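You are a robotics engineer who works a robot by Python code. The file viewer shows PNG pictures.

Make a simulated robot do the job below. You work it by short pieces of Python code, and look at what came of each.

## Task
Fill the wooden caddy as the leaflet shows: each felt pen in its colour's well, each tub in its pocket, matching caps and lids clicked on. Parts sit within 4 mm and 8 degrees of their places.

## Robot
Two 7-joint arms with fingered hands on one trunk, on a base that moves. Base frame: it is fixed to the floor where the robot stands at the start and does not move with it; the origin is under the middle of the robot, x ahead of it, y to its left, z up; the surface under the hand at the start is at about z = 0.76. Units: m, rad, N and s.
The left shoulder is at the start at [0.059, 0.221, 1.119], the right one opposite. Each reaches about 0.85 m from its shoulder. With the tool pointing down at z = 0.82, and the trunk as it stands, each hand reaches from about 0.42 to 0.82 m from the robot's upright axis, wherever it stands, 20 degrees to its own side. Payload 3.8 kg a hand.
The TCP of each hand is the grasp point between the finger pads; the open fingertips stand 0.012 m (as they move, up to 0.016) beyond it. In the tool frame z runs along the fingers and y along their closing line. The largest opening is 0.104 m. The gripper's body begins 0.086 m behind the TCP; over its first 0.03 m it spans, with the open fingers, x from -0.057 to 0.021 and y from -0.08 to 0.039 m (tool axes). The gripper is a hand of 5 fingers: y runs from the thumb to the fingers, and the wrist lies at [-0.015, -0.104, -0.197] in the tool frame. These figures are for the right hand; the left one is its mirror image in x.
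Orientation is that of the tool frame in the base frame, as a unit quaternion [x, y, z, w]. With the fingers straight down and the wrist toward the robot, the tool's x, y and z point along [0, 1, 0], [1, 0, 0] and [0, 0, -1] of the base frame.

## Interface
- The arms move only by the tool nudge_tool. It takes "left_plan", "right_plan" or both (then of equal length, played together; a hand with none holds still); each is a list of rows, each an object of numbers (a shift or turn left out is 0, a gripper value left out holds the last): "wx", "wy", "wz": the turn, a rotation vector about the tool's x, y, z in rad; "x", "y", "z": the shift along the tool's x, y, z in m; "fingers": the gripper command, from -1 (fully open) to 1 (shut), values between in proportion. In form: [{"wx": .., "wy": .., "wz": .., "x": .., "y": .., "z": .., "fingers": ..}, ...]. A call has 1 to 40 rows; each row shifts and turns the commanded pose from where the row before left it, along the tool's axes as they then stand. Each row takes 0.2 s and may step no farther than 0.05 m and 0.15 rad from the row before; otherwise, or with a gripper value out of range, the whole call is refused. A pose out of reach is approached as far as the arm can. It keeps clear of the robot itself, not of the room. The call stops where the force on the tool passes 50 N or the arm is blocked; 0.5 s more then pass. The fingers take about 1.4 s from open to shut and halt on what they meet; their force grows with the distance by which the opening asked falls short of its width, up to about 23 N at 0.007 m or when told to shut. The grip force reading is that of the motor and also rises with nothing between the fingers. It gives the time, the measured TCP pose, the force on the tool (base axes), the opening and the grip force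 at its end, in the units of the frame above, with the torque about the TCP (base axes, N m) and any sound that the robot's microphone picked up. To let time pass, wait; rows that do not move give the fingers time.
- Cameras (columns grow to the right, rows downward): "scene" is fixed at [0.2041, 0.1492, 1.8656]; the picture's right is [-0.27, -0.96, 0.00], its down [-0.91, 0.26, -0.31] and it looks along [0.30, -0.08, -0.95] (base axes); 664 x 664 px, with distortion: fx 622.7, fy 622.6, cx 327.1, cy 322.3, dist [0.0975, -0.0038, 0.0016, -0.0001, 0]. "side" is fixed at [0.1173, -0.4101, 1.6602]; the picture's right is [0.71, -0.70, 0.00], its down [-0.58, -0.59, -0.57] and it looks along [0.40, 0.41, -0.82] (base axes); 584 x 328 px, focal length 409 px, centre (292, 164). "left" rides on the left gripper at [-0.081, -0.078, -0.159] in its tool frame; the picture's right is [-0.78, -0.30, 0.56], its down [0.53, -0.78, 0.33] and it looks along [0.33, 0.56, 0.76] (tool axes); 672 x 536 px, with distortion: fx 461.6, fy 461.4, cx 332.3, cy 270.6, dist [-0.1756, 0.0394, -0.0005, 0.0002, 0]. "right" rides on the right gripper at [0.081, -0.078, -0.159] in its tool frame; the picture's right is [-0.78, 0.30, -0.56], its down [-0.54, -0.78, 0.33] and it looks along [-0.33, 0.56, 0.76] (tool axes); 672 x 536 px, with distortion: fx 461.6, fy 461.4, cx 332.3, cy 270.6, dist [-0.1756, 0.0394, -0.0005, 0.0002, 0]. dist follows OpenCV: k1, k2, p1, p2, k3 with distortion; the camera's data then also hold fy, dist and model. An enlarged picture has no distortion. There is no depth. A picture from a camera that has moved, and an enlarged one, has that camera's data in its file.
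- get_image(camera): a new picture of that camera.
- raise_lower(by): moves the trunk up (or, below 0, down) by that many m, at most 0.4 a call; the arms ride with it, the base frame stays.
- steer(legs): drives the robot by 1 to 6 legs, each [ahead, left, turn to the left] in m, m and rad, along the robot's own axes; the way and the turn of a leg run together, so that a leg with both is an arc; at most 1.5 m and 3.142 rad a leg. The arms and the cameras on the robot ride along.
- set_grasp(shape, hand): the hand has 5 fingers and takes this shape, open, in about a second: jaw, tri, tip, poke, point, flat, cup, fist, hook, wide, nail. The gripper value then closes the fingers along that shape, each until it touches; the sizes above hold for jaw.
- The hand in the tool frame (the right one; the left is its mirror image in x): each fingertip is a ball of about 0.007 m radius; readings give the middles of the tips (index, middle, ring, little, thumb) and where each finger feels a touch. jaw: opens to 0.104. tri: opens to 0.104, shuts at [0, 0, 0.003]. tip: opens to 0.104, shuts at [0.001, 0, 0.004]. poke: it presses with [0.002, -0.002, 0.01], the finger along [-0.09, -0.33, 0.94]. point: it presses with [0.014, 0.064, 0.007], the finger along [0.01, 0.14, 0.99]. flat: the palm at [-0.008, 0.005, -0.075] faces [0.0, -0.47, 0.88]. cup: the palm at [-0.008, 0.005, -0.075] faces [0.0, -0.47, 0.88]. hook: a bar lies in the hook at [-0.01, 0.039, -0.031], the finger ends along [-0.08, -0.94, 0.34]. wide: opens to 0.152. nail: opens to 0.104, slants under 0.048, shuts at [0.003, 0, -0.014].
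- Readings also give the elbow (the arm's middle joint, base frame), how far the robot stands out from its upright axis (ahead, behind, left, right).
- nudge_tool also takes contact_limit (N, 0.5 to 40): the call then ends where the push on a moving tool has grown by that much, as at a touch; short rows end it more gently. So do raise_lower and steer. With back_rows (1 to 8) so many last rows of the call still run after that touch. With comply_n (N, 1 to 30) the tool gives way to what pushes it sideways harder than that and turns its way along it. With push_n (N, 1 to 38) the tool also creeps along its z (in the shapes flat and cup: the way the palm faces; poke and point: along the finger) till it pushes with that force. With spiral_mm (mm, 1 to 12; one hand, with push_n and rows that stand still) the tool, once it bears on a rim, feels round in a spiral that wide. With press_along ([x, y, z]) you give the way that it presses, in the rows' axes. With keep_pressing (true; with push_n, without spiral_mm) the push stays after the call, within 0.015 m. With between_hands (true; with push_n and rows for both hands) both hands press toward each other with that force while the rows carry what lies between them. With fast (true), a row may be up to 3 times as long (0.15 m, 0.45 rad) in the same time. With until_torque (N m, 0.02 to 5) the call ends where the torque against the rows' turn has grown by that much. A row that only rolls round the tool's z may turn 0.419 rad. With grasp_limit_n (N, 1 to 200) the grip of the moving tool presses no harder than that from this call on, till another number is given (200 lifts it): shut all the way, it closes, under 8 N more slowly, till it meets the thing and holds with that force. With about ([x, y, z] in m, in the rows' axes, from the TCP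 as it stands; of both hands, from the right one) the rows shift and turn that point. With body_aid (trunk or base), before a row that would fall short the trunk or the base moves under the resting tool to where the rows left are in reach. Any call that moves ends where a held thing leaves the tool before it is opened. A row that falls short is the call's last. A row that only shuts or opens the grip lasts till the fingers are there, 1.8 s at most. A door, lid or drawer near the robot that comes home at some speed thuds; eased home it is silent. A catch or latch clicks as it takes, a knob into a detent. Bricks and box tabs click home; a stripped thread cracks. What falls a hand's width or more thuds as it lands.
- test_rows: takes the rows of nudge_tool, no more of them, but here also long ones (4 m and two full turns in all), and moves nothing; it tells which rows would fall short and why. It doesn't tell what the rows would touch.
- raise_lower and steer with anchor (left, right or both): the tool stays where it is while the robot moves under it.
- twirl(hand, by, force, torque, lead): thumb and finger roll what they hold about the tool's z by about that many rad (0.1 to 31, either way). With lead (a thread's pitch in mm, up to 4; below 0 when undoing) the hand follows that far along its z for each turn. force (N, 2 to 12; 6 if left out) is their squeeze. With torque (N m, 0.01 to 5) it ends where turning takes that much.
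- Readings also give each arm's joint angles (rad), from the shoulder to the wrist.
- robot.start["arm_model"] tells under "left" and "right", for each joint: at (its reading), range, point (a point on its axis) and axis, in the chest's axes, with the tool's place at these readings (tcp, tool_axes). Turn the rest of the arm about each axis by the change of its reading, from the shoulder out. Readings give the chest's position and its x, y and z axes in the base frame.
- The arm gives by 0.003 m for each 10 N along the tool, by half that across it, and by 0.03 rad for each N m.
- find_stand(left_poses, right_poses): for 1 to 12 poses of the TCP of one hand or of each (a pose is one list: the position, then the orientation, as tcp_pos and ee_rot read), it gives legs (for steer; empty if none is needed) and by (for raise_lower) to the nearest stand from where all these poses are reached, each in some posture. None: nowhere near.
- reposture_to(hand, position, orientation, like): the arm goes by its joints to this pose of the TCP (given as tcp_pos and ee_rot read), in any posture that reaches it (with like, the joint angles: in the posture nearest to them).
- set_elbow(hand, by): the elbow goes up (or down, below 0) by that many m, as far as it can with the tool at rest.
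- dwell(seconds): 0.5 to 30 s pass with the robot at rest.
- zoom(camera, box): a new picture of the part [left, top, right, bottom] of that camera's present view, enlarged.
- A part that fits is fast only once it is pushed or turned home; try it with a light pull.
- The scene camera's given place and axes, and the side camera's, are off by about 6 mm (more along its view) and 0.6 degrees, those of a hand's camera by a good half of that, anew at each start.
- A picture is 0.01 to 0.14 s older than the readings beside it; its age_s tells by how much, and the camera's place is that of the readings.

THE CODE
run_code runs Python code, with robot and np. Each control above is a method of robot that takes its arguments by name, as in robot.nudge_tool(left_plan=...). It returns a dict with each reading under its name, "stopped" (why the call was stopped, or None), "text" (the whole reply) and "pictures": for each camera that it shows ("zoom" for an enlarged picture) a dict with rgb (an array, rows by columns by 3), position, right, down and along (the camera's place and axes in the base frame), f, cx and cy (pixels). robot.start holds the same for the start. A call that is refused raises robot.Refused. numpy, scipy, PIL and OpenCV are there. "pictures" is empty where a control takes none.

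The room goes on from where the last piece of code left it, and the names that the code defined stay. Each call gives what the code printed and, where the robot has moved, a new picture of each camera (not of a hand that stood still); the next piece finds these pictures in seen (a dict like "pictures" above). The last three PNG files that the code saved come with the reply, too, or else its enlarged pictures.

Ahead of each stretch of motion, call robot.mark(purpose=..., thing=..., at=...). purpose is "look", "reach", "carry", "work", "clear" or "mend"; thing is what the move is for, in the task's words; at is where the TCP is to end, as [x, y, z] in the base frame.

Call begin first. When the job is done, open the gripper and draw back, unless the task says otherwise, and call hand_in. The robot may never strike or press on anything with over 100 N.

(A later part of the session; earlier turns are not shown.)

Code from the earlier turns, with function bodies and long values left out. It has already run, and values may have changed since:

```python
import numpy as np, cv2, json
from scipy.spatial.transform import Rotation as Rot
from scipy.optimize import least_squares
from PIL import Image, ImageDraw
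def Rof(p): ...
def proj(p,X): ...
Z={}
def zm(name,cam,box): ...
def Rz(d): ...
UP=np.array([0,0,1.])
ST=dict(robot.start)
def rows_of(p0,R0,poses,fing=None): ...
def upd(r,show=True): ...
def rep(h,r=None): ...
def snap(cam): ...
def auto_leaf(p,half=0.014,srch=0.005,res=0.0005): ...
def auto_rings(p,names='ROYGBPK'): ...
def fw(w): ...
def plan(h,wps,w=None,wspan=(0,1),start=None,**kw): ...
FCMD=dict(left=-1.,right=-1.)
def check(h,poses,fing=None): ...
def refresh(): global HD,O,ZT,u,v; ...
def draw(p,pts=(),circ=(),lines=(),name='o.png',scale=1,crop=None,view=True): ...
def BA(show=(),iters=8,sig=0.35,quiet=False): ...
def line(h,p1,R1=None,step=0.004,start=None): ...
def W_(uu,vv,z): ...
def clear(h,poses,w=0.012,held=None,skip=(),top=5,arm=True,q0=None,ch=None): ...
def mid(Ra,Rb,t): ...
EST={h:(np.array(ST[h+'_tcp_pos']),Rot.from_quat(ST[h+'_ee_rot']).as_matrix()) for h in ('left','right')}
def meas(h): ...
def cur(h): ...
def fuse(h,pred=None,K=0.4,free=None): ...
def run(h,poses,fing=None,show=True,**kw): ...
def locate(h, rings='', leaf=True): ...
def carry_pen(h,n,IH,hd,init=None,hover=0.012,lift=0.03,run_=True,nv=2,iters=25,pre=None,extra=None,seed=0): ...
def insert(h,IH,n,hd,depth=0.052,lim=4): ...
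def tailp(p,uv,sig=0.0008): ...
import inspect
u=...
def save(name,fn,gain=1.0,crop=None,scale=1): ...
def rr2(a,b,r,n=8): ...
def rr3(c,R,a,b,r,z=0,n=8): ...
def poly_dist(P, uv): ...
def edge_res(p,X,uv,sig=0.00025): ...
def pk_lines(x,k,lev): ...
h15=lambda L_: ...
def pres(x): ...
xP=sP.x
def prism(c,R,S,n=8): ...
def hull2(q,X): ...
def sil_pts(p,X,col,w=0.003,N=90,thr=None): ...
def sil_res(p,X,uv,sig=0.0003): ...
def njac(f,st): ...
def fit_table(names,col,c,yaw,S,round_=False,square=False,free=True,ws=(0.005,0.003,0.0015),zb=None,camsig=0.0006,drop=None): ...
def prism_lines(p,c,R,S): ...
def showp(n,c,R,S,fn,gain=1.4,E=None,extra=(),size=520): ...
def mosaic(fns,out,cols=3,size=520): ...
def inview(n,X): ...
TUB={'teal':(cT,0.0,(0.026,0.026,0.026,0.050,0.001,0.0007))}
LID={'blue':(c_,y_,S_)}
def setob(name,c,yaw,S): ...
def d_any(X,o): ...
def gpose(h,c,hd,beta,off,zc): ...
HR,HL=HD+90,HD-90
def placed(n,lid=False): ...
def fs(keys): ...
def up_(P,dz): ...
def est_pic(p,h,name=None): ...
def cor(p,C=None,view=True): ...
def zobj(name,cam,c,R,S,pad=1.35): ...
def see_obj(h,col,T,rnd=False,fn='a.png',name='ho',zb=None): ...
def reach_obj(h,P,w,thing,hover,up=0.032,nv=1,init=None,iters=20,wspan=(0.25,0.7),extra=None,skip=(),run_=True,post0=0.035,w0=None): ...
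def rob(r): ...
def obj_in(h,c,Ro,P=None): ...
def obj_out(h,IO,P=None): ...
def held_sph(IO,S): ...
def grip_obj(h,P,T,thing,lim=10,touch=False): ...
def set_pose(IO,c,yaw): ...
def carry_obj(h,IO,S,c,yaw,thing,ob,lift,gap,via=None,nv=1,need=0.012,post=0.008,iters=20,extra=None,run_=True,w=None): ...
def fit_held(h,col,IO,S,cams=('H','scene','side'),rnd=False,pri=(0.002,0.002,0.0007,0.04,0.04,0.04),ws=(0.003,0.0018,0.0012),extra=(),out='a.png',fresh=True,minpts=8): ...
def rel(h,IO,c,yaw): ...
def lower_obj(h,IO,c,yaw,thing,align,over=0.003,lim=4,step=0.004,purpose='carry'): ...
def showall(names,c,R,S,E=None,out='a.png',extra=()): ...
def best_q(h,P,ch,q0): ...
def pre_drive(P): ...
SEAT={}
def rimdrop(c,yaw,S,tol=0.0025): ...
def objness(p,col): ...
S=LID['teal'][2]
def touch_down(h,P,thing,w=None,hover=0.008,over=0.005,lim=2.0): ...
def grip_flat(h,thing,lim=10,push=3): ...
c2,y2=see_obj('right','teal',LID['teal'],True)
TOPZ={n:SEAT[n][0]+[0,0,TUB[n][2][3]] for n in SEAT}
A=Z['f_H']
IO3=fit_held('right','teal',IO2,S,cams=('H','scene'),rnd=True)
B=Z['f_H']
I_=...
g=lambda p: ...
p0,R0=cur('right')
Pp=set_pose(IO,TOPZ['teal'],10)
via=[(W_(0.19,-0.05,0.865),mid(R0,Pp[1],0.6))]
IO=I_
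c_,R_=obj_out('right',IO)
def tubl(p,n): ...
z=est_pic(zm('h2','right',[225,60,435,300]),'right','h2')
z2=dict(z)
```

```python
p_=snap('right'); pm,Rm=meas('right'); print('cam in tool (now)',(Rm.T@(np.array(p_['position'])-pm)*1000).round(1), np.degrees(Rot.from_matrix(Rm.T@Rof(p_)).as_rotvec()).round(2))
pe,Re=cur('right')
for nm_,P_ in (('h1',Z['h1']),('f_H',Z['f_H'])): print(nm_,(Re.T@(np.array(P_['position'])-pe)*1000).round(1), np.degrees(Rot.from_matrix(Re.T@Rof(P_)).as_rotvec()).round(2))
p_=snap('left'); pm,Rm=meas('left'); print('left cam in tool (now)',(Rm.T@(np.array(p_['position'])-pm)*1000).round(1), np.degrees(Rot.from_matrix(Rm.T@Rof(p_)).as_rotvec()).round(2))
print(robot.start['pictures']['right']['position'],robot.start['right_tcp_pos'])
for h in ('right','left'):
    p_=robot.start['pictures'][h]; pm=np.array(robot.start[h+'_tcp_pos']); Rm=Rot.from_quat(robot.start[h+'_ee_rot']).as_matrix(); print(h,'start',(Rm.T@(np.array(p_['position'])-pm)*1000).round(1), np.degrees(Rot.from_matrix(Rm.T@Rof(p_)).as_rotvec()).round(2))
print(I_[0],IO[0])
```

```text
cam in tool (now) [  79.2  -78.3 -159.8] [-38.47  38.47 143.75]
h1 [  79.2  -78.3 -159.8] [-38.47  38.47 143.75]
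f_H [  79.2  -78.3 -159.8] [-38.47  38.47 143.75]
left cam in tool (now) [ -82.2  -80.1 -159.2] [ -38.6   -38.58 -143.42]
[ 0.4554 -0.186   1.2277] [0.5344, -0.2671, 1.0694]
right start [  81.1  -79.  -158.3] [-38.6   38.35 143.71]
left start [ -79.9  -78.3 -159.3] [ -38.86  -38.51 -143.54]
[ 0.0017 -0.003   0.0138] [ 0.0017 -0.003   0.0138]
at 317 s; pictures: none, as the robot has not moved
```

```python
MOUNT={'right':(np.array([0.0809,-0.0783,-0.15905]),Rot.from_rotvec(np.radians([-38.63,38.48,143.6])).as_matrix()),'left':(np.array([-0.0809,-0.0783,-0.15905]),Rot.from_rotvec(np.radians([-38.63,-38.48,-143.6])).as_matrix())}
def est_pic(p,h,name=None,P=None):
    pe,Re=P or cur(h); q=dict(p); q['position']=pe+Re@MOUNT[h][0]; q['right'],q['down'],q['along']=(Re@MOUNT[h][1]).T; q['est']=True
    if name: Z[name]=q
    return q
def locate(h,rings='',leaf=True):
    p=snap(h); n=auto_leaf(p) if leaf else 0; o=auto_rings(p,rings) if rings else []
    if n+len(o)<3: print('   too few marks to locate'); return
    import io,contextlib
    with contextlib.redirect_stdout(io.StringIO()): BA(quiet=True,iters=4); refresh()
    q0=cor(p,view=False); q1=cor(p); dR=Rof(q1)@Rof(q0).T; Rm=Rof(p)@MOUNT[h][1].T; pm=np.array(p['position'])-Rm@MOUNT[h][0]; old=cur(h)[0]
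    EST[h]=(q1['position']+dR@(pm-q0['position']),dR@Rm); print('   located with',n,'leaf pts',[a[0] for a in o],'rings; TCP-reading mm',((EST[h][0]-meas(h)[0])*1000).round(1),'moved',((EST[h][0]-old)*1000).round(1))
# lid in the hand, from the picture taken against the plain table
est_pic(B,'right','f_H'); I_=IO
for _ in range(2): I_=fit_held('right','teal',I_,S,cams=('H',),rnd=True,fresh=False,pri=(0.004,0.004,0.002,0.2,0.2,0.04),out='/tmp/x.bmp')
print(I_[0],IO[0]); IO=I_
def pin(h,obs,man=(),sig=(0.002,0.004),ws=(0.0025,0.0015)):
    # obs: (picture name, colour, prism points, drop); man: (picture name, 3-D outline or hull points, uv, is_hull)
    P0=cur(h); x=np.zeros(6)
    def PP(x): return (P0[0]+x[:3],Rot.from_rotvec(x[3:]).as_matrix()@P0[1])
    for w_ in ws:
        E=[]
        for n,col,X,ring in obs:
            z=est_pic(Z[n],h,P=PP(x)); e=sil_pts(z,X,col,w_); Z[n].update({k:v_ for k,v_ in z.items() if k.startswith('_ob')})
            if ring is not None and len(e):
                q=cor(z); s=np.linalg.norm(X.mean(0)-q['position'])/z['f']; e=e[poly_dist(proj(q,ring),e)*s>0.003] if False else e[np.abs(poly_dist(proj(q,ring),e))*s>0.004]
            E.append(e)
        def f(x):
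            o=[x[:3]/sig[0]*2,x[3:]/sig[1]*2]
            for (n,col,X,ring),e in zip(obs,E): o.append(rob(sil_res(est_pic(Z[n],h,P=PP(x)),X,e))*0.6)
            for n,X,uv,hull in man: z=est_pic(Z[n],h,P=PP(x)); o.append(rob(sil_res(z,X,np.array(uv,float)) if hull else edge_res(z,X,uv,0.0003))*1.5)
            return np.concatenate(o)
        x=least_squares(f,x,x_scale=[.001]*3+[.004]*3,jac=njac(f,np.r_[[1e-4]*3,[5e-4]*3]),max_nfev=25).x
    EST[h]=PP(x); print('   pinned: mm',(x[:3]*1000).round(1),'deg',np.degrees(x[3:]).round(2),[len(e) for e in E],'rms',np.sqrt((f(x)[6:]**2).mean()).round(2))
    for n in set([o[0] for o in obs]+[m[0] for m in man]): est_pic(Z[n],h,n)
def tubobs(pn,n):
    c,y=SEAT[n]; S_=TUB[n][2]; c=c+[0,0,0.013]; return (pn,n,prism(c,Rz(y),(S_[0],S_[1],S_[2],S_[3]-0.013,0.0,0.0007)),rr3(c,Rz(y),*S_[:3],0,16))
s16=lambda L_:[((x+0.5)/1.6-0.5,(y+0.5)/1.6-0.5) for x,y in L_]
man=[('h1',tubobs('h1','teal')[2],s16([(300,231),(380,208),(470,183),(330,745),(420,744),(505,742)]),True),
     ('h1',pk_lines(xP,2,'o'),s16([(350,188),(290,203),(230,238),(180,297),(143,380),(132,470),(142,570),(180,665),(245,742),(320,776),(390,780),(450,763)]),False)]
pin('right',[tubobs('h2','pink'),tubobs('h2','blue')],man)
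def show_h(n,lines,fn,scale=1.6,gain=1.6):
    z=dict(Z[n]); z['rgb']=np.clip(z['rgb']*gain,0,255).astype(np.uint8); draw(z,lines=lines,name=fn,scale=scale)
c_,R_=obj_out('right',IO); rel('right',IO,TOPZ['teal'],10)
show_h('h1',prism_lines(Z['h1'],c_,R_,S)+tubl(Z['h1'],'teal')[:1]+[pk_lines(xP,2,'o')],'a.png')
showall(['f_scene','f_side'],c_,R_,S,out='c.png')
```

```text
held fit: shift mm [ 1.   0.2 -0.3] deg [ 1.2 -0.4  0. ] [('f_H', 72, 55, [-0.0, 0.0])]
   held fit: shift mm [ 0.2  0.1 -0.2] deg [ 0.1 -0.1  0. ] [('f_H', 72, 55, [-0.0, 0.0])]
[ 0.0008 -0.0024  0.0146] [ 0.0017 -0.003   0.0138]
   pinned: mm [ 0.9 -0.6 -0.2] deg [ 0.02 -0.03  0.02] [27, 48] rms 0.51
   rel. to place: u,v,z mm [ 1.2 -0.4  3.8] tilt u,v, yaw deg [-0.   1.   0.1]
at 317 s; pictures: a.png, c.png
```

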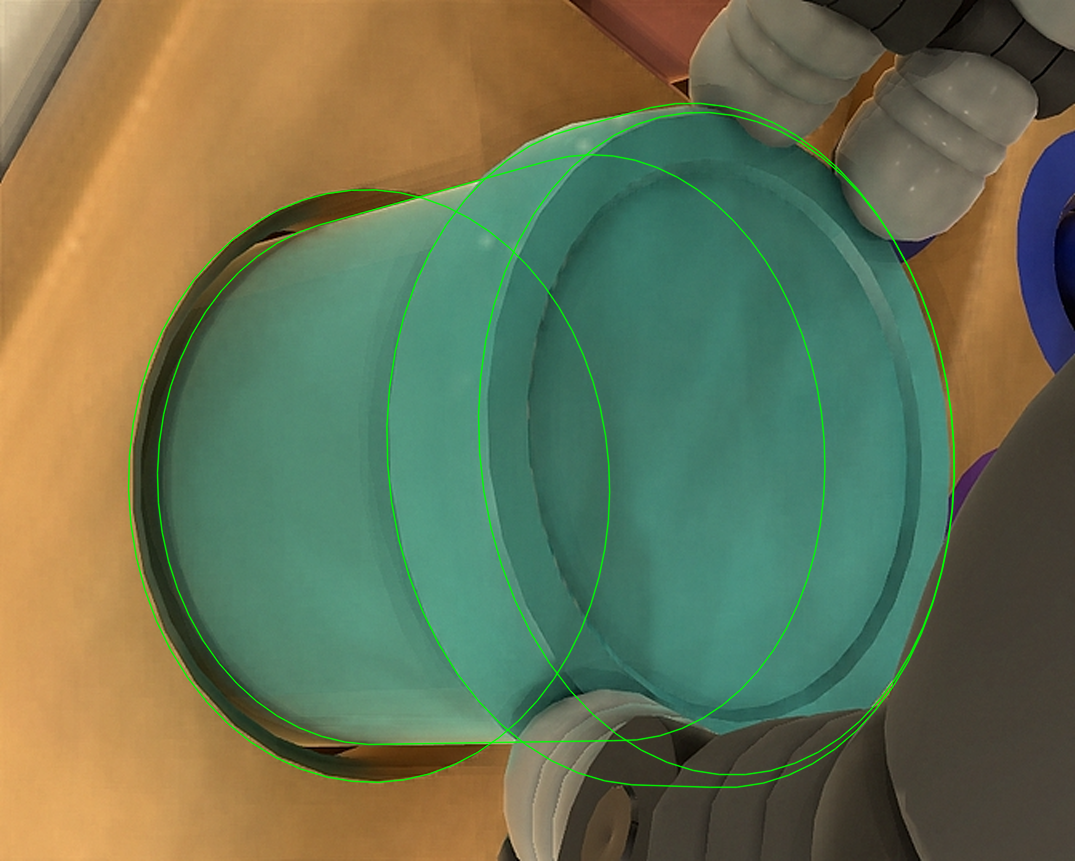

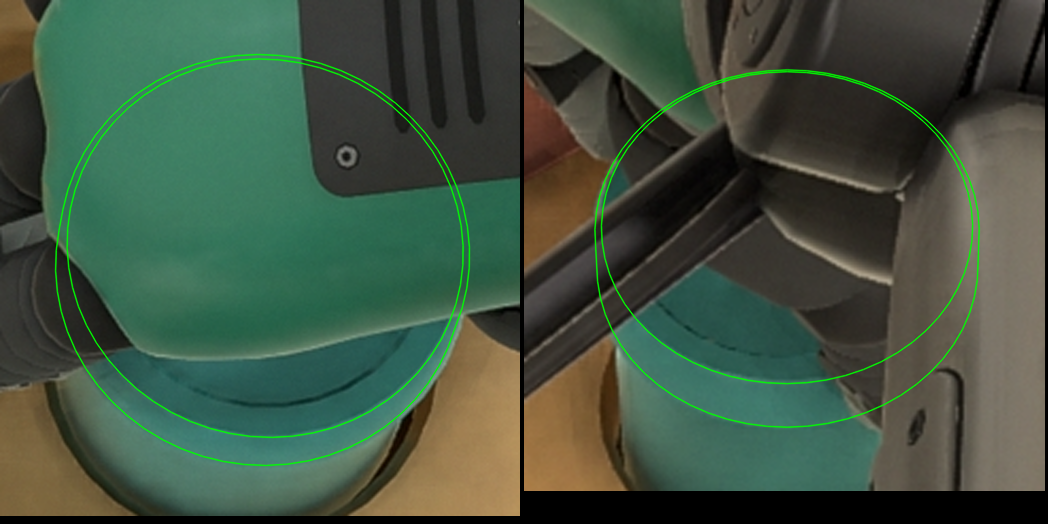

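```python
r=lower_obj('right',IO,TOPZ['teal']-[0,0,0.009],10,'teal lid',0.011,over=0.005,lim=10,step=0.002)
c_,R_=obj_out('right',IO)
for cam in ('right','scene','side'): zobj('f_'+cam,cam,c_,R_,S)
showall(['f_right','f_scene','f_side'],c_,R_,S)
```

```text
t 320.3 stop stopped in row 11 (right hand): the force on the tool changed by as much as was asked; the commanded pose now lies on the row's line, as far along as the tool got right p [0.4914, 0.0001, 0.8314] F [-0.3, -0.5, 4.4] T [0.05, -0.02, 0.03] w 0.0469 g 10.2 q [1.18, 1.189, -1.269, 2.187, 1.595, -0.878, -0.862] el [0.181, -0.2971, 1.0547]
   > right_touch: [[0.0086, 0.0241, 0.0051], [-0.0059, 0.0248, 0.0063], -, -, [0.0013, -0.0314, 0.0038]]
   > right joints allow a turn about the tool's z of: [1.222, -2.967]
   > stopped in row 11 (right hand): the force on the tool changed by as much as was asked; the commanded pose now lies on the row's line, as far along as the tool got
   est-aim mm [0.3 0.8 9.6] deg [ 0.21 -0.16 -0.03]
   rel. to place: u,v,z mm [-0.9  0.2  4.6] tilt u,v, yaw deg [ 0.1  0.2 -0. ]
at 320 s; pictures: scene, right, side, a.png
```

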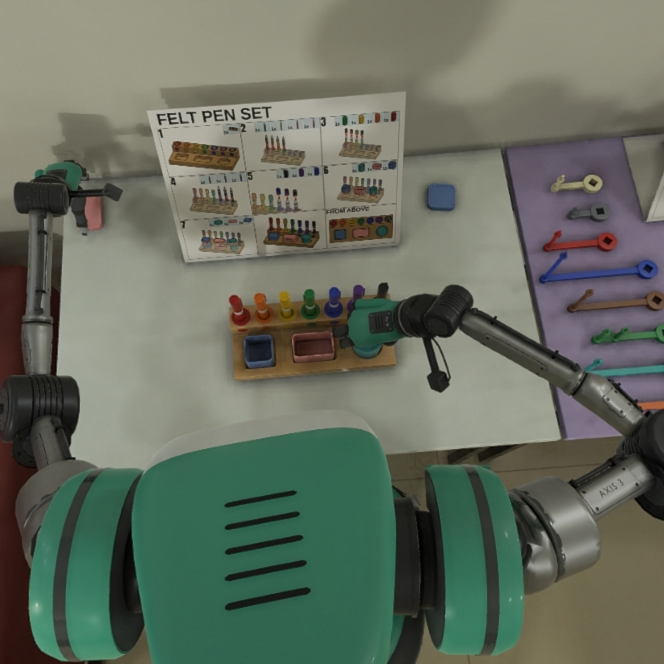

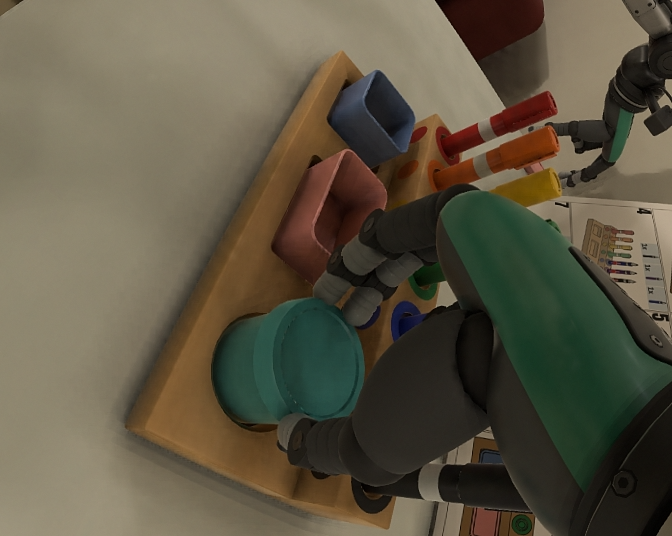

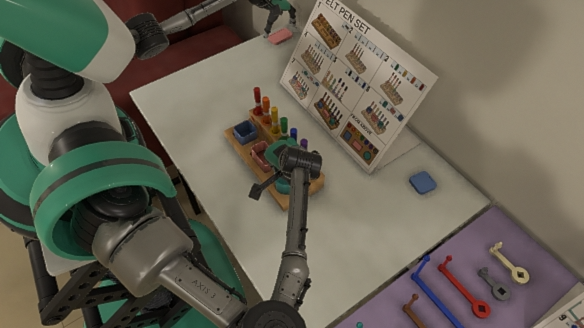

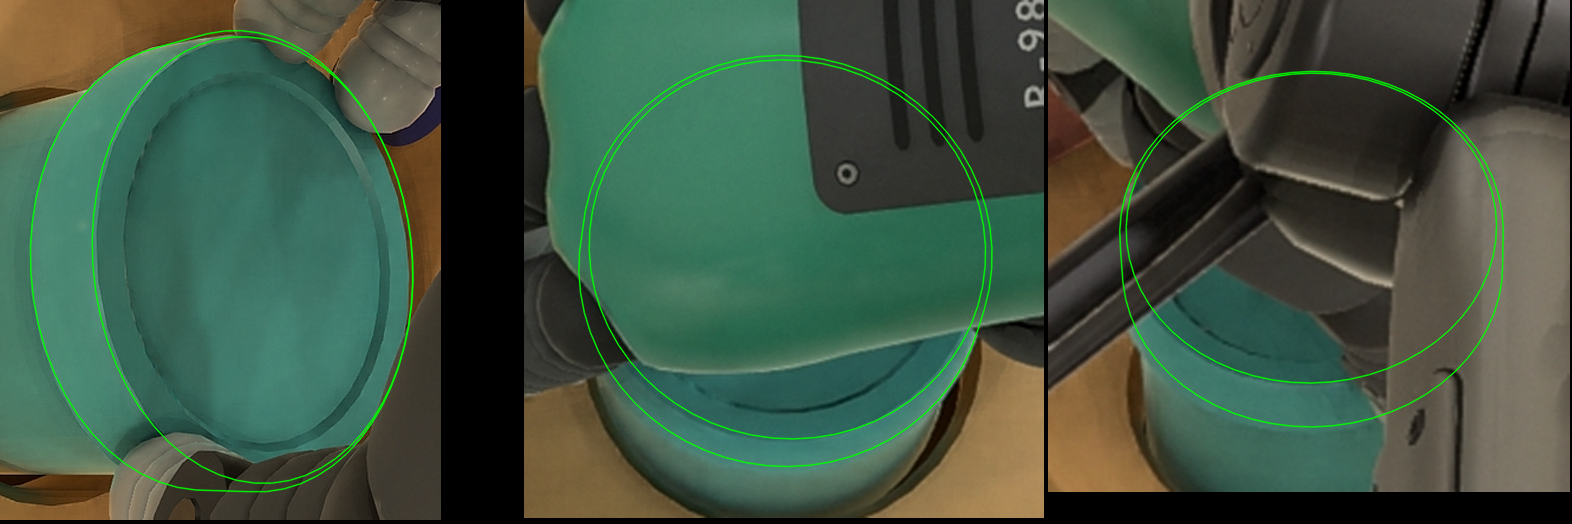

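```python
def press_on(h,thing,dist=0.011,lim=18,step=0.0015):
    p0,R0=cur(h); robot.mark(purpose='work',thing=thing,at=[round(float(x),4) for x in p0-[0,0,0.004]])
    return run(h,line(h,p0-[0,0,dist],R0,step),contact_limit=lim)
r=press_on('right','teal lid'); rel('right',IO,TOPZ['teal'],10)
c_,R_=obj_out('right',IO)
for cam in ('right','scene','side'): zobj('f_'+cam,cam,c_,R_,S)
showall(['f_right','f_scene','f_side'],c_,R_,S)
```

```text
t 322.1 stop None right p [0.4925, 0.0016, 0.8236] F [-0.5, -1.0, 15.8] T [-0.04, 0.03, -0.05] w 0.0478 g 10.1 q [1.169, 1.18, -1.272, 2.176, 1.588, -0.88, -0.871] el [0.1846, -0.2969, 1.053]
   > right_touch: [[0.0082, 0.0232, 0.0033], [-0.0076, 0.0243, 0.0041], -, -, [-0.0001, -0.0317, 0.0026]]
   > right joints allow a turn about the tool's z of: [2.269, -2.967]
   > heard: snap
   est-aim mm [0.6 1.  1.3] deg [-0.03 -0.06  0.15]
   rel. to place: u,v,z mm [ -2.    0.7 -14.1] tilt u,v, yaw deg [0.2 0.2 0.1]
at 322 s; pictures: scene, right, side, a.png
```

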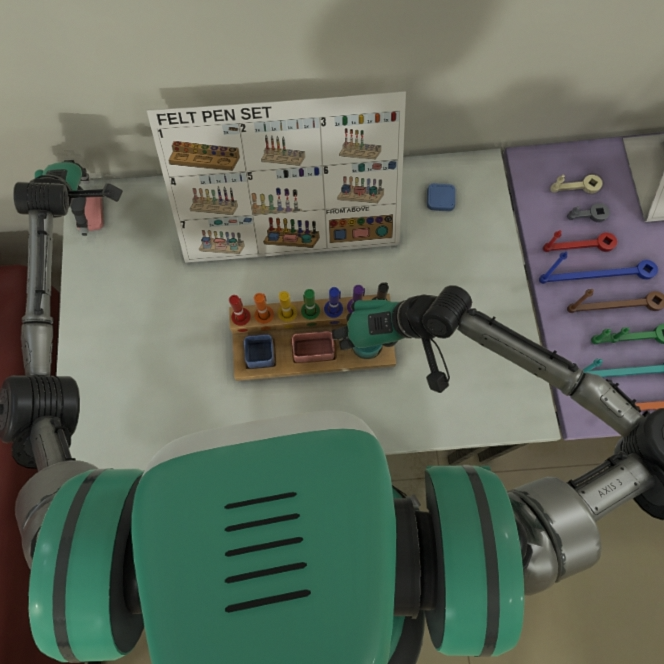

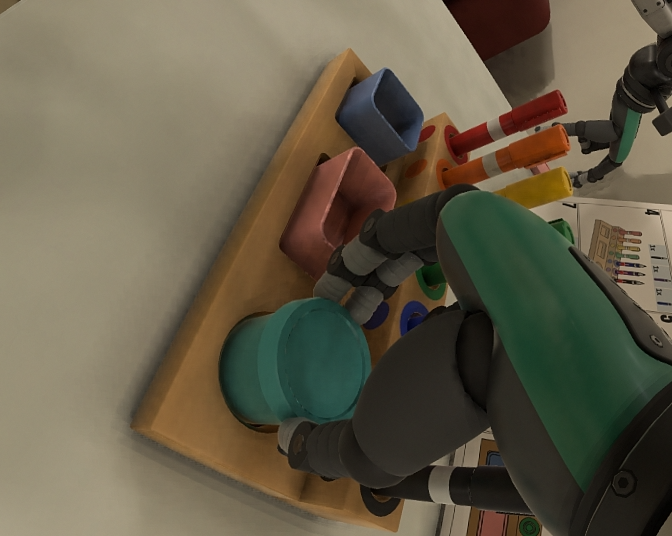

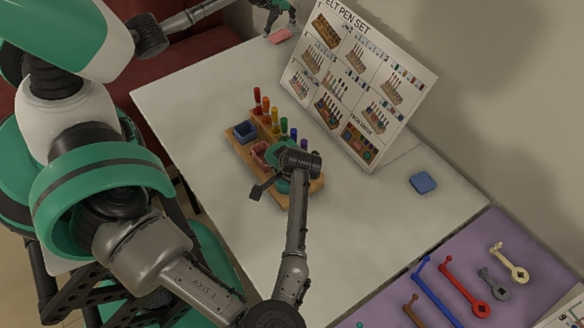

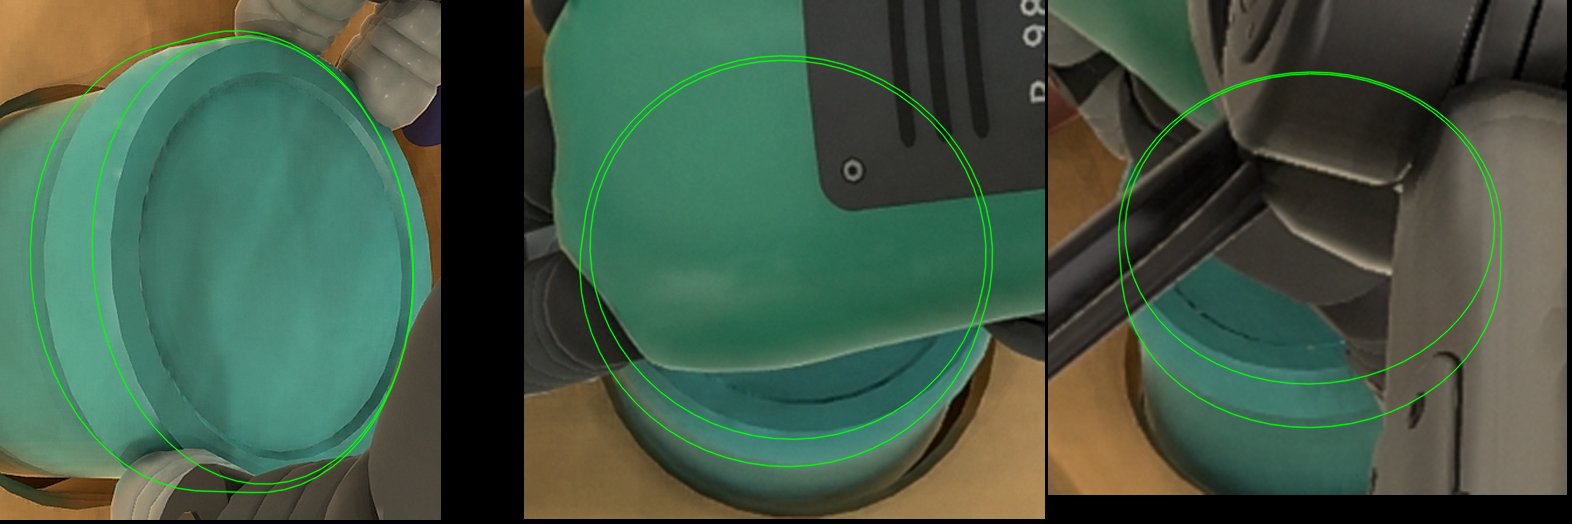

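```python
def ease_release(h,w,thing,up=0.003):
    p0,R0=cur(h); robot.mark(purpose='clear',thing=thing,at=[round(float(x),4) for x in p0+[0,0,0.03]])
    rows=rows_of(p0,R0,[(p0+[0,0,up],R0)],None)+[dict(fingers=fw(w))]
    r=upd(robot.nudge_tool(**{h+'_plan':rows})); FCMD[h]=fw(w); fuse(h,(p0,R0),0.5,UP); rep(h)
def lidon(n):
    S_=LID[n][2]; setob(n+'tub',SEAT[n][0],SEAT[n][1],TUB[n][2]); setob(n+'lid',TOPZ[n]-[0,0,0.009],SEAT[n][1],S_)
ease_release('right',0.068,'teal lid'); lidon('teal')
for hd in (LID['blue'][1],LID['blue'][1]+90):
    for be in (3,6):
        PK=gpose('right',LID['blue'][0],hd,be,0.004,0.0085+0.009*np.sin(np.radians(be))); p0,R0=cur('right')
        ps,_=plan('right',[(p0+[0,0,0.03],R0),(np.array([0.55,-0.17,0.86]),mid(R0,PK[1],0.4)),up_(PK,0.04),PK]); print(hd,be,end=' '); check('right',ps); clear('right',ps[-4:],w=0.07,skip=('table','bluelid'),top=3)
for be,of in ((0,0.006),(2,0.005),(3,0.004),(3,0.006),(4,0.004),(6,0.003)):
    print(be,of,end=''); clear('right',[gpose('right',TOPZ['blue']-[0,0,0.012],HR,be,of,0.0095)],w=0.064,skip=('bluetub',),arm=False,top=3)
    print(be,of,end=''); clear('left',[gpose('left',TOPZ['pink']-[0,0,0.012],HL,be,of,0.0095)],w=0.088,skip=('pinktub',),arm=False,top=3)
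```

```text
t 323.8 stop None right p [0.4915, 0.0006, 0.821] F [0.6, 0.6, -0.4] T [-0.02, -0.03, 0.01] w 0.066 g 0.0 q [1.164, 1.18, -1.276, 2.175, 1.585, -0.874, -0.873] el [0.1874, -0.2975, 1.0511]
   > right joints allow a turn about the tool's z of: [2.269, -2.967]
-18.4 3 19 rows; every row is in reach | model: err 0.0001 margin 0.31 min elbow z 1.025 min wrist z 0.971 q end [ 1.34  0.58 -1.27  0.95  0.88 -0.88  0.56]
   clear mm: ['leaflet-cam 38 @3', 'leaflet-camarm 49 @3', 'wall-fing 52 @1']
-18.4 6 19 rows; every row is in reach | model: err 0.0001 margin 0.31 min elbow z 1.025 min wrist z 0.971 q end [ 1.34  0.56 -1.27  0.95  0.82 -0.91  0.57]
   clear mm: ['leaflet-cam 34 @3', 'leaflet-camarm 46 @3', 'leaflet-palm 49 @3']
71.6 3 15 rows; right hand would fall short: row 12, 13, 14 (row 12: the arm is stretched; short by 0.037 m and 0.017 rad; the last pose is in reach with the trunk moved by -0.15 m; with body_aid the robot looks for a place from which the rows are in reach) | model: err 0.0699 margin 0.16 min elbow z 1.041 min wrist z 0.983 q end [ 1.4   0.51 -1.2   0.56  1.9  -1.32 -1.63]
   clear mm: ['leaflet-fing 45 @0', 'wall-palm 53 @1', 'wall-curl 54 @1']
71.6 6 14 rows; right hand would fall short: row 11, 12, 13 (row 11: the arm is stretched; short by 0.021 m and 0.017 rad; the last pose is in reach with the trunk moved by -0.1 m; with body_aid the robot looks for a place from which the rows are in reach) | model: err 0.0598 margin 0.00 min elbow z 1.056 min wrist z 0.981 q end [ 1.5   0.25 -1.17  0.03  1.88 -1.41 -1.9 ]
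   clear mm: ['leaflet-fing 45 @0', 'leaflet-palm 54 @1', 'leaflet-curl 57 @0']
0 0.006   clear mm: ['penR-palm 3 @0', 'penR-curl 5 @0', 'penO-curl 8 @0']
0 0.006   clear mm: ['penG-palm 6 @0', 'penG-curl 7 @0', 'penB-curl 9 @0']
2 0.005   clear mm: ['penR-palm 6 @0', 'penR-curl 6 @0', 'penO-curl 9 @0']
2 0.005   clear mm: ['penG-curl 8 @0', 'penG-palm 9 @0', 'penB-curl 11 @0']
3 0.004   clear mm: ['penR-palm 7 @0', 'penR-curl 7 @0', 'penO-curl 10 @0']
3 0.004   clear mm: ['penG-curl 8 @0', 'penG-palm 10 @0', 'penB-curl 11 @0']
3 0.006   clear mm: ['penR-palm 8 @0', 'penR-curl 9 @0', 'penO-curl 11 @0']
3 0.006   clear mm: ['penG-curl 10 @0', 'teallid-fing 11 @0', 'penG-palm 12 @0']
4 0.004   clear mm: ['penR-curl 8 @0', 'penR-palm 8 @0', 'penO-curl 11 @0']
4 0.004   clear mm: ['penG-curl 9 @0', 'teallid-fing 12 @0', 'deck-fing 12 @0']
6 0.003   clear mm: ['penR-curl 10 @0', 'penR-palm 11 @0', 'penO-curl 12 @0']
6 0.003   clear mm: ['penG-curl 10 @0', 'deck-fing 12 @0', 'teallid-fing 12 @0']
at 324 s; pictures: scene, right, side
```

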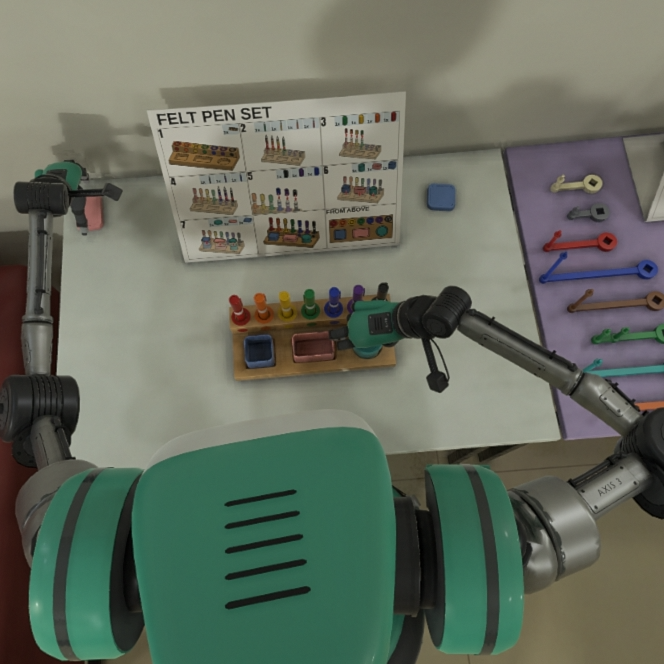

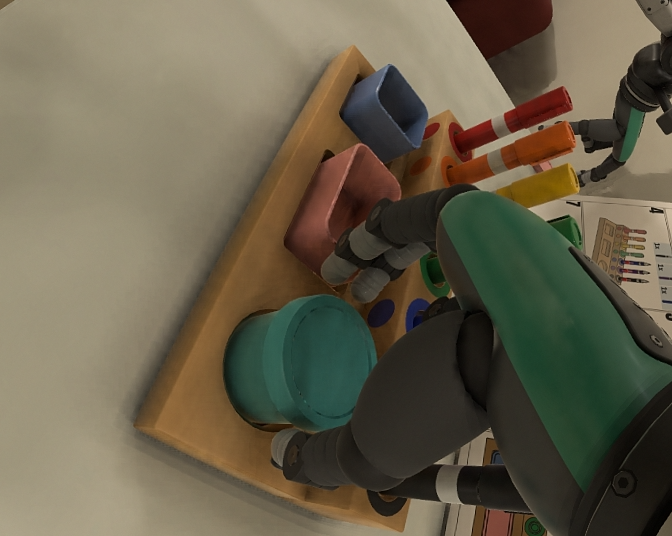

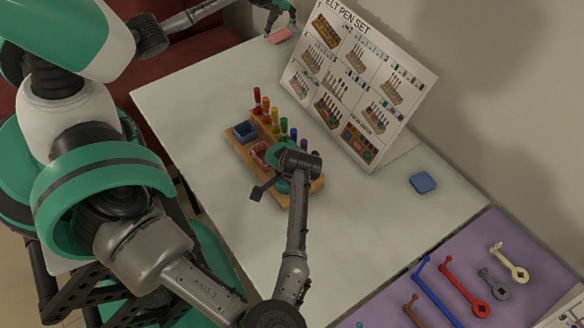

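```python
BL=3; ZLL=0.0088+0.009*np.sin(np.radians(BL))
PK=gpose('right',LID['blue'][0],LID['blue'][1],BL,0.004,ZLL); p0,R0=cur('right')
init=[(np.array([0.50,-0.11,0.865]),mid(R0,PK[1],0.25)),(np.array([0.63,-0.21,0.85]),mid(R0,PK[1],0.7))]
if reach_obj('right',PK,0.070,'blue lid',0.020,up=0.026,wspan=(0.5,0.8),post0=0.02,skip=('bluelid',),init=init,iters=25):
    c2,y2=see_obj('right','blue',LID['blue'])
    S_=LID['teal'][2]; nm=[]
    for cam in ('scene','side'): zobj('L_teal_'+cam,cam,TOPZ['teal']-[0,0,0.009],Rz(0),S_); nm.append('L_teal_'+cam)
    showall(nm,TOPZ['teal']-[0,0,0.009],Rz(0),S_,out='b.png')
```

```text
cost 29.7 via [[0.476, -0.077, 0.882], [0.612, -0.179, 0.82]]
20 rows; every row is in reach | model: err 0.0000 margin 0.23 min elbow z 1.028 min wrist z 0.971 q end [ 1.35  0.58 -1.29  0.95  0.89 -0.87  0.56]
   clear mm: ['teallid-thumb -0 @0', 'tealtub-thumb 3 @0', 'teallid-fing 10 @0']
   clear mm: ['bluelid-thumb 13 @9', 'bluelid-fing 13 @9', 'table-fing 19 @9', 'table-thumb 19 @9']
   clear mm: ['table-fing -1 @0', 'table-thumb -1 @0', 'leaflet-cam 38 @0', 'table-curl 42 @0']
     0 [ 1.18  1.19 -1.26  2.19  1.6  -0.89 -0.86] el [ 0.18 -0.3   1.06] e 0.0000
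     5 [ 1.21  1.47 -1.19  2.2   1.64 -0.82 -0.56] el [ 0.11 -0.31  1.1 ] e 0.0000
     10 [ 1.26  1.07 -1.24  1.6   1.37 -0.81 -0.2 ] el [ 0.22 -0.29  1.05] e 0.0000
     15 [ 1.37  0.73 -1.27  1.19  0.98 -0.92  0.43] el [ 0.3  -0.24  1.04] e 0.0000
     18 [ 1.37  0.6  -1.28  0.99  0.9  -0.91  0.56] el [ 0.33 -0.21  1.04] e 0.0000
at 324 s; pictures: scene, side
```

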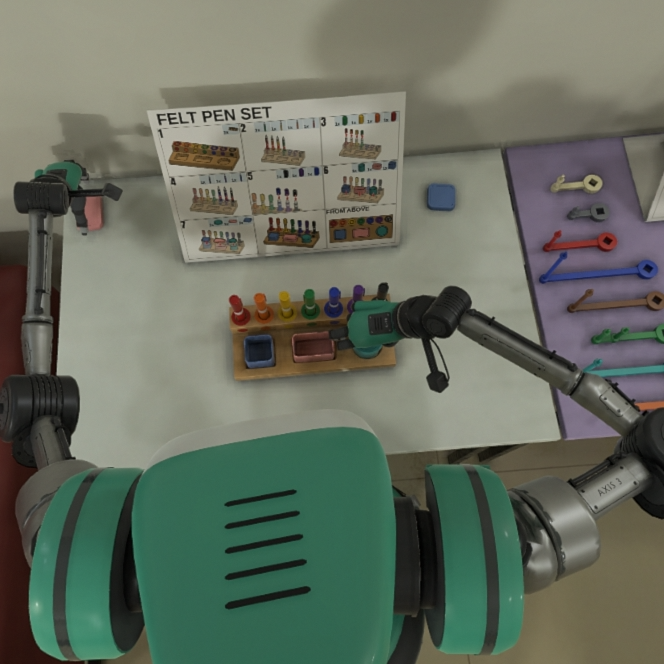

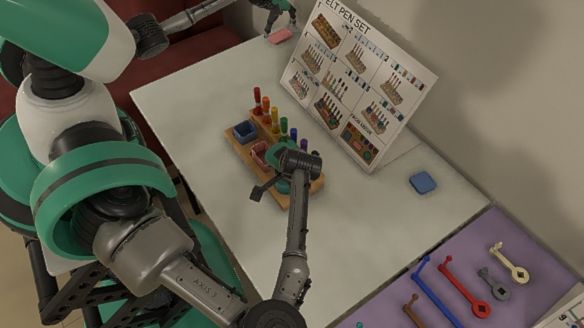

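```python
src=inspect.getsource(reach_obj).replace("w0=None):","w0=None,pre=None):").replace("[(p0+[0,0,up],R0)] if up else []","pre or ([(p0+[0,0,up],R0)] if up else [])"); exec(src)
pre=[(p0+u*0.004+[0,0,0.003],R0),(p0+u*0.005+[0,0,0.027],R0)]
if reach_obj('right',PK,0.070,'blue lid',0.020,pre=pre,wspan=(0.5,0.8),post0=0.02,skip=('bluelid',),init=init,iters=25):
    c2,y2=see_obj('right','blue',LID['blue'])
    S_=LID['teal'][2]; nm=[]
    for cam in ('scene','side'): zobj('L_teal_'+cam,cam,TOPZ['teal']-[0,0,0.009],Rz(0),S_); nm.append('L_teal_'+cam)
    showall(nm,TOPZ['teal']-[0,0,0.009],Rz(0),S_,out='b.png')
```

```text
cost 29.5 via [[0.478, -0.081, 0.884], [0.618, -0.173, 0.817]]
20 rows; every row is in reach | model: err 0.0000 margin 0.25 min elbow z 1.025 min wrist z 0.971 q end [ 1.33  0.58 -1.26  0.95  0.88 -0.88  0.56]
   clear mm: ['teallid-thumb 3 @0', 'teallid-fing 5 @0', 'tealtub-thumb 6 @0']
   clear mm: ['bluelid-thumb 13 @9', 'bluelid-fing 13 @9', 'table-fing 19 @9', 'table-thumb 19 @9']
   clear mm: ['table-fing -1 @0', 'table-thumb -1 @0', 'leaflet-cam 38 @0', 'table-curl 42 @0']
     0 [ 1.18  1.2  -1.26  2.18  1.61 -0.89 -0.88] el [ 0.18 -0.3   1.06] e 0.0000
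     5 [ 1.23  1.44 -1.19  2.19  1.6  -0.89 -0.56] el [ 0.12 -0.31  1.1 ] e 0.0000
     10 [ 1.27  1.03 -1.24  1.62  1.26 -0.88 -0.1 ] el [ 0.23 -0.28  1.05] e 0.0000
     15 [ 1.36  0.72 -1.24  1.18  0.96 -0.95  0.44] el [ 0.31 -0.24  1.04] e 0.0000
     18 [ 1.36  0.6  -1.25  0.99  0.88 -0.92  0.56] el [ 0.33 -0.21  1.03] e 0.0000
t 328.1 stop None right p [0.7582, -0.2325, 0.7922] F [0.8, 0.3, -0.1] T [-0.01, 0.03, -0.01] w 0.066 g 0.1 q [1.351, 0.592, -1.237, 0.986, 0.878, -0.932, 0.541] el [0.3337, -0.2082, 1.0291]
   > right joints allow a turn about the tool's z of: [1.047, -0.698]
   est-aim mm [ 0.  -0.7 -1.1] deg [-0.18  0.3   0.05]
blue c [ 0.7574 -0.2356  0.7603] yaw -18.4 S mm [27.7 27.7 11.7 11.4  0.7  1. ]
    ho 88 pts, in 77 shift mm [ 0. -0.]
   seen off by mm [0.5 0.1 0. ] deg -0.0
at 328 s; pictures: scene, right, side, a.png, b.png
```

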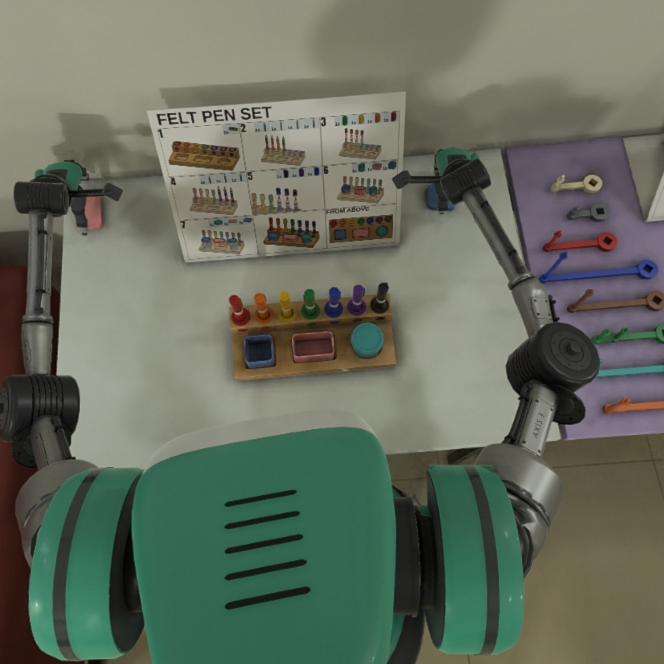

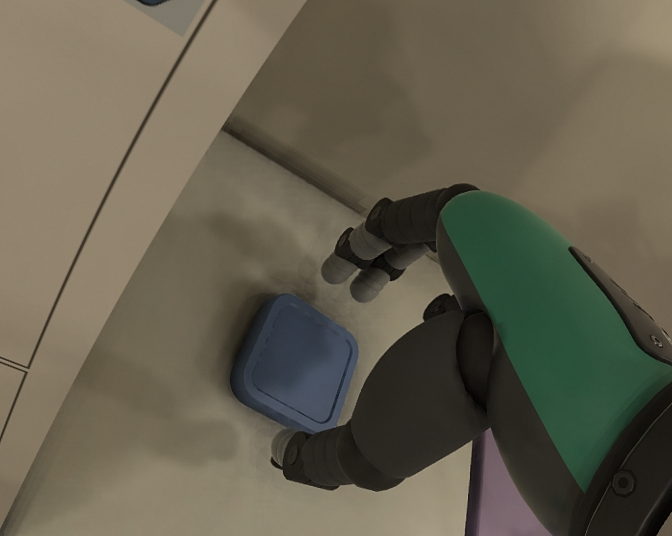

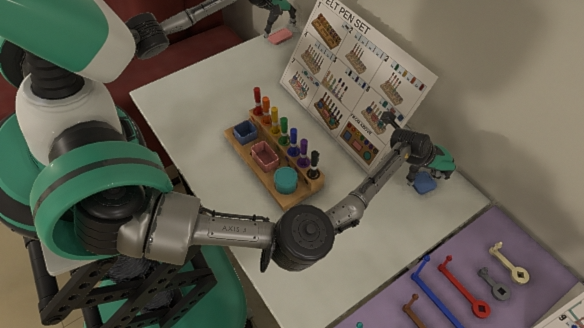

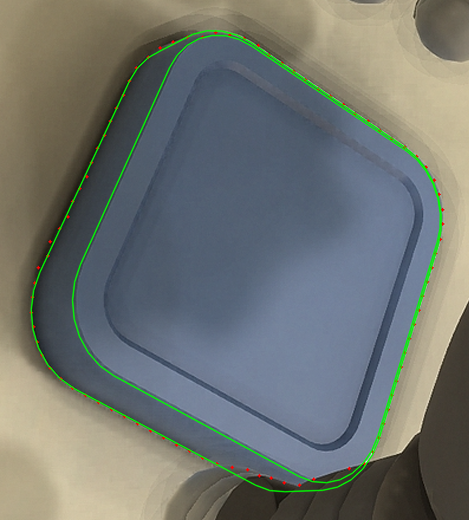

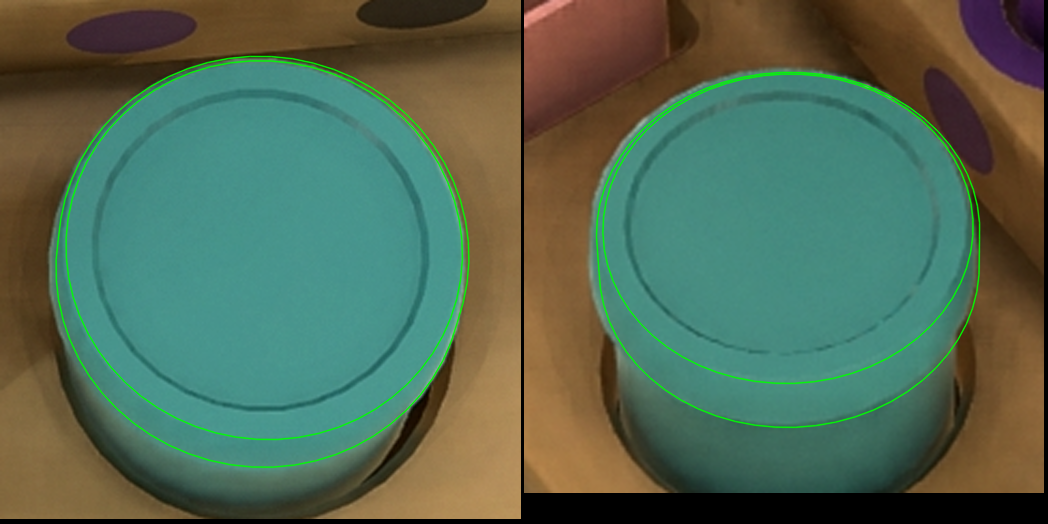

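```python
LID['blue']=(0.5*(c2+LID['blue'][0]),-18.4,LID['blue'][2]); S=LID['blue'][2]
PK=gpose('right',c2,-18.4,BL,0.004,ZLL)
r=touch_down('right',PK,'blue lid',hover=0.006); print(cur('right')[0])
c2,y2=see_obj('right','blue',LID['blue']); print(obj_in('right',c2,Rz(y2))[0])
```

```text
t 330.2 stop stopped in row 8 (right hand): the force on the tool changed by as much as was asked; the commanded pose now lies on the row's line, as far along as the tool got right p [0.7598, -0.2315, 0.7718] F [0.0, -0.1, 0.4] T [0.01, -0.03, 0.02] w 0.066 g 0.0 q [1.319, 0.572, -1.234, 0.948, 0.864, -0.88, 0.545] el [0.335, -0.2042, 1.0202]
   > right_touch: [[0.0127, 0.0438, 0.0106], -, -, -, -]
   > right joints allow a turn about the tool's z of: [0.873, -0.698]
   > stopped in row 8 (right hand): the force on the tool changed by as much as was asked; the commanded pose now lies on the row's line, as far along as the tool got
   est-aim mm [0.6 0.  3.2] deg [ 0.12 -0.14  0.04]
[ 0.7592 -0.2315  0.7718]
blue c [ 0.7569 -0.236   0.7603] yaw -18.5 S mm [27.7 27.7 11.7 11.4  0.7  1. ]
    ho 65 pts, in 59 shift mm [-0.  0.]
   seen off by mm [-0.2 -0.4  0. ] deg -0.1
[-0.0044 -0.0009  0.0117]
at 330 s; pictures: scene, right, side, a.png
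```

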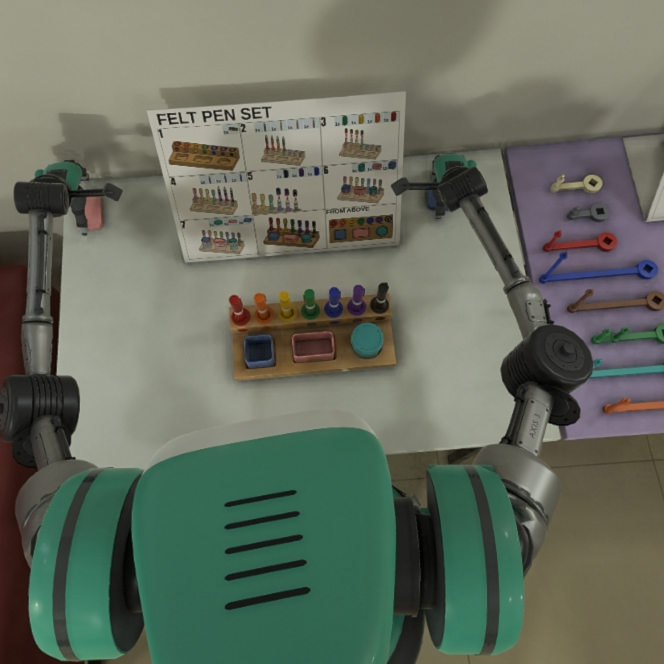

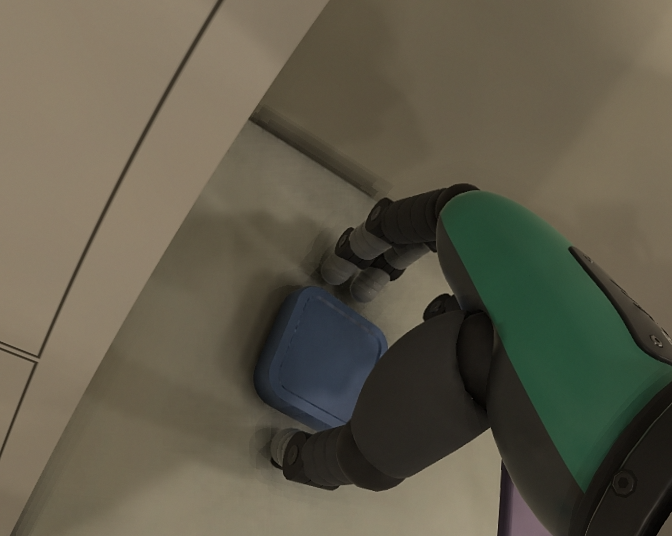

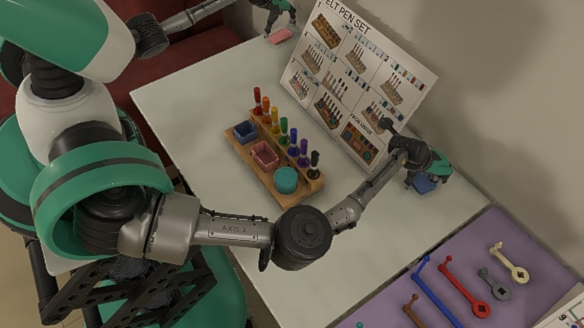

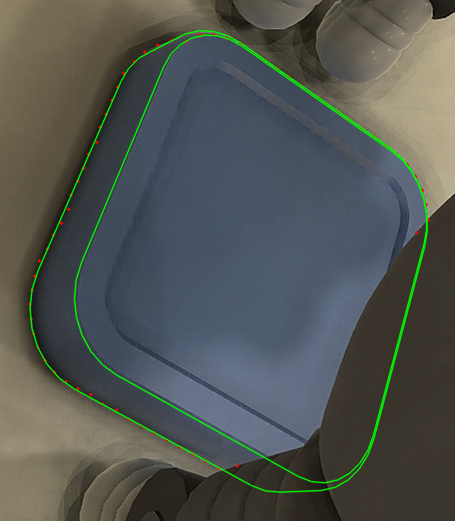

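```python
def grip_low(h,thing,lim=10,up=0.0006):
    p0,R0=cur(h); robot.mark(purpose='reach',thing=thing,at=[round(float(x),4) for x in p0])
    rows=rows_of(p0,R0,[(p0+[0,0,up],R0)],None)+[dict(fingers=1.0),{}]
    r=upd(robot.nudge_tool(**{h+'_plan':rows},grasp_limit_n=lim)); FCMD[h]=1.0; fuse(h,(p0+[0,0,up],R0),0.3); rep(h); print('   tips',ST[h+'_fingertips']); return r
r=grip_low('right','blue lid')
c2,y2=see_obj('right','blue',LID['blue']); IO=obj_in('right',c2,Rz(y2)); print(IO[0])
for t_ in ST['right_touch']:
    if t_: print(((cur('right')[0]+cur('right')[1]@np.array(t_))-c2).round(4))
```

```text
t 332.1 stop None right p [0.7582, -0.2313, 0.774] F [-0.5, -0.6, 2.1] T [0.01, -0.03, 0.02] w 0.0485 g 10.1 q [1.321, 0.579, -1.234, 0.96, 0.864, -0.887, 0.545] el [0.3308, -0.2069, 1.0222]
   > left_mean force: [0.0, -0.11, 0.04]
   > right_mean force: [0.12, 0.13, 1.05]
   > right_touch: [[0.0089, 0.0268, 0.0054], [-0.0093, 0.0274, 0.005], -, -, [-0.0004, -0.0266, 0.0044]]
   > right joints allow a turn about the tool's z of: [1.047, -0.698]
   tips [[0.0086, 0.0325, 0.0036], [-0.0092, 0.0314, 0.0039], [-0.0249, -0.0074, -0.0622], [-0.036, -0.0078, -0.0671], [0.0003, -0.0326, 0.0031]]
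blue c [ 0.757  -0.2353  0.7603] yaw -18.2 S mm [27.7 27.7 11.7 11.4  0.7  1. ]
    ho 56 pts, in 47 shift mm [-0.  0.]
   seen off by mm [-0.1  0.3  0. ] deg 0.2
[-0.0036 -0.0007  0.0128]
[0.0301 0.0036 0.0068]
[ 0.025  -0.0139  0.0081]
[-0.0235  0.0116  0.0082]
at 332 s; pictures: scene, right, side, a.png
```

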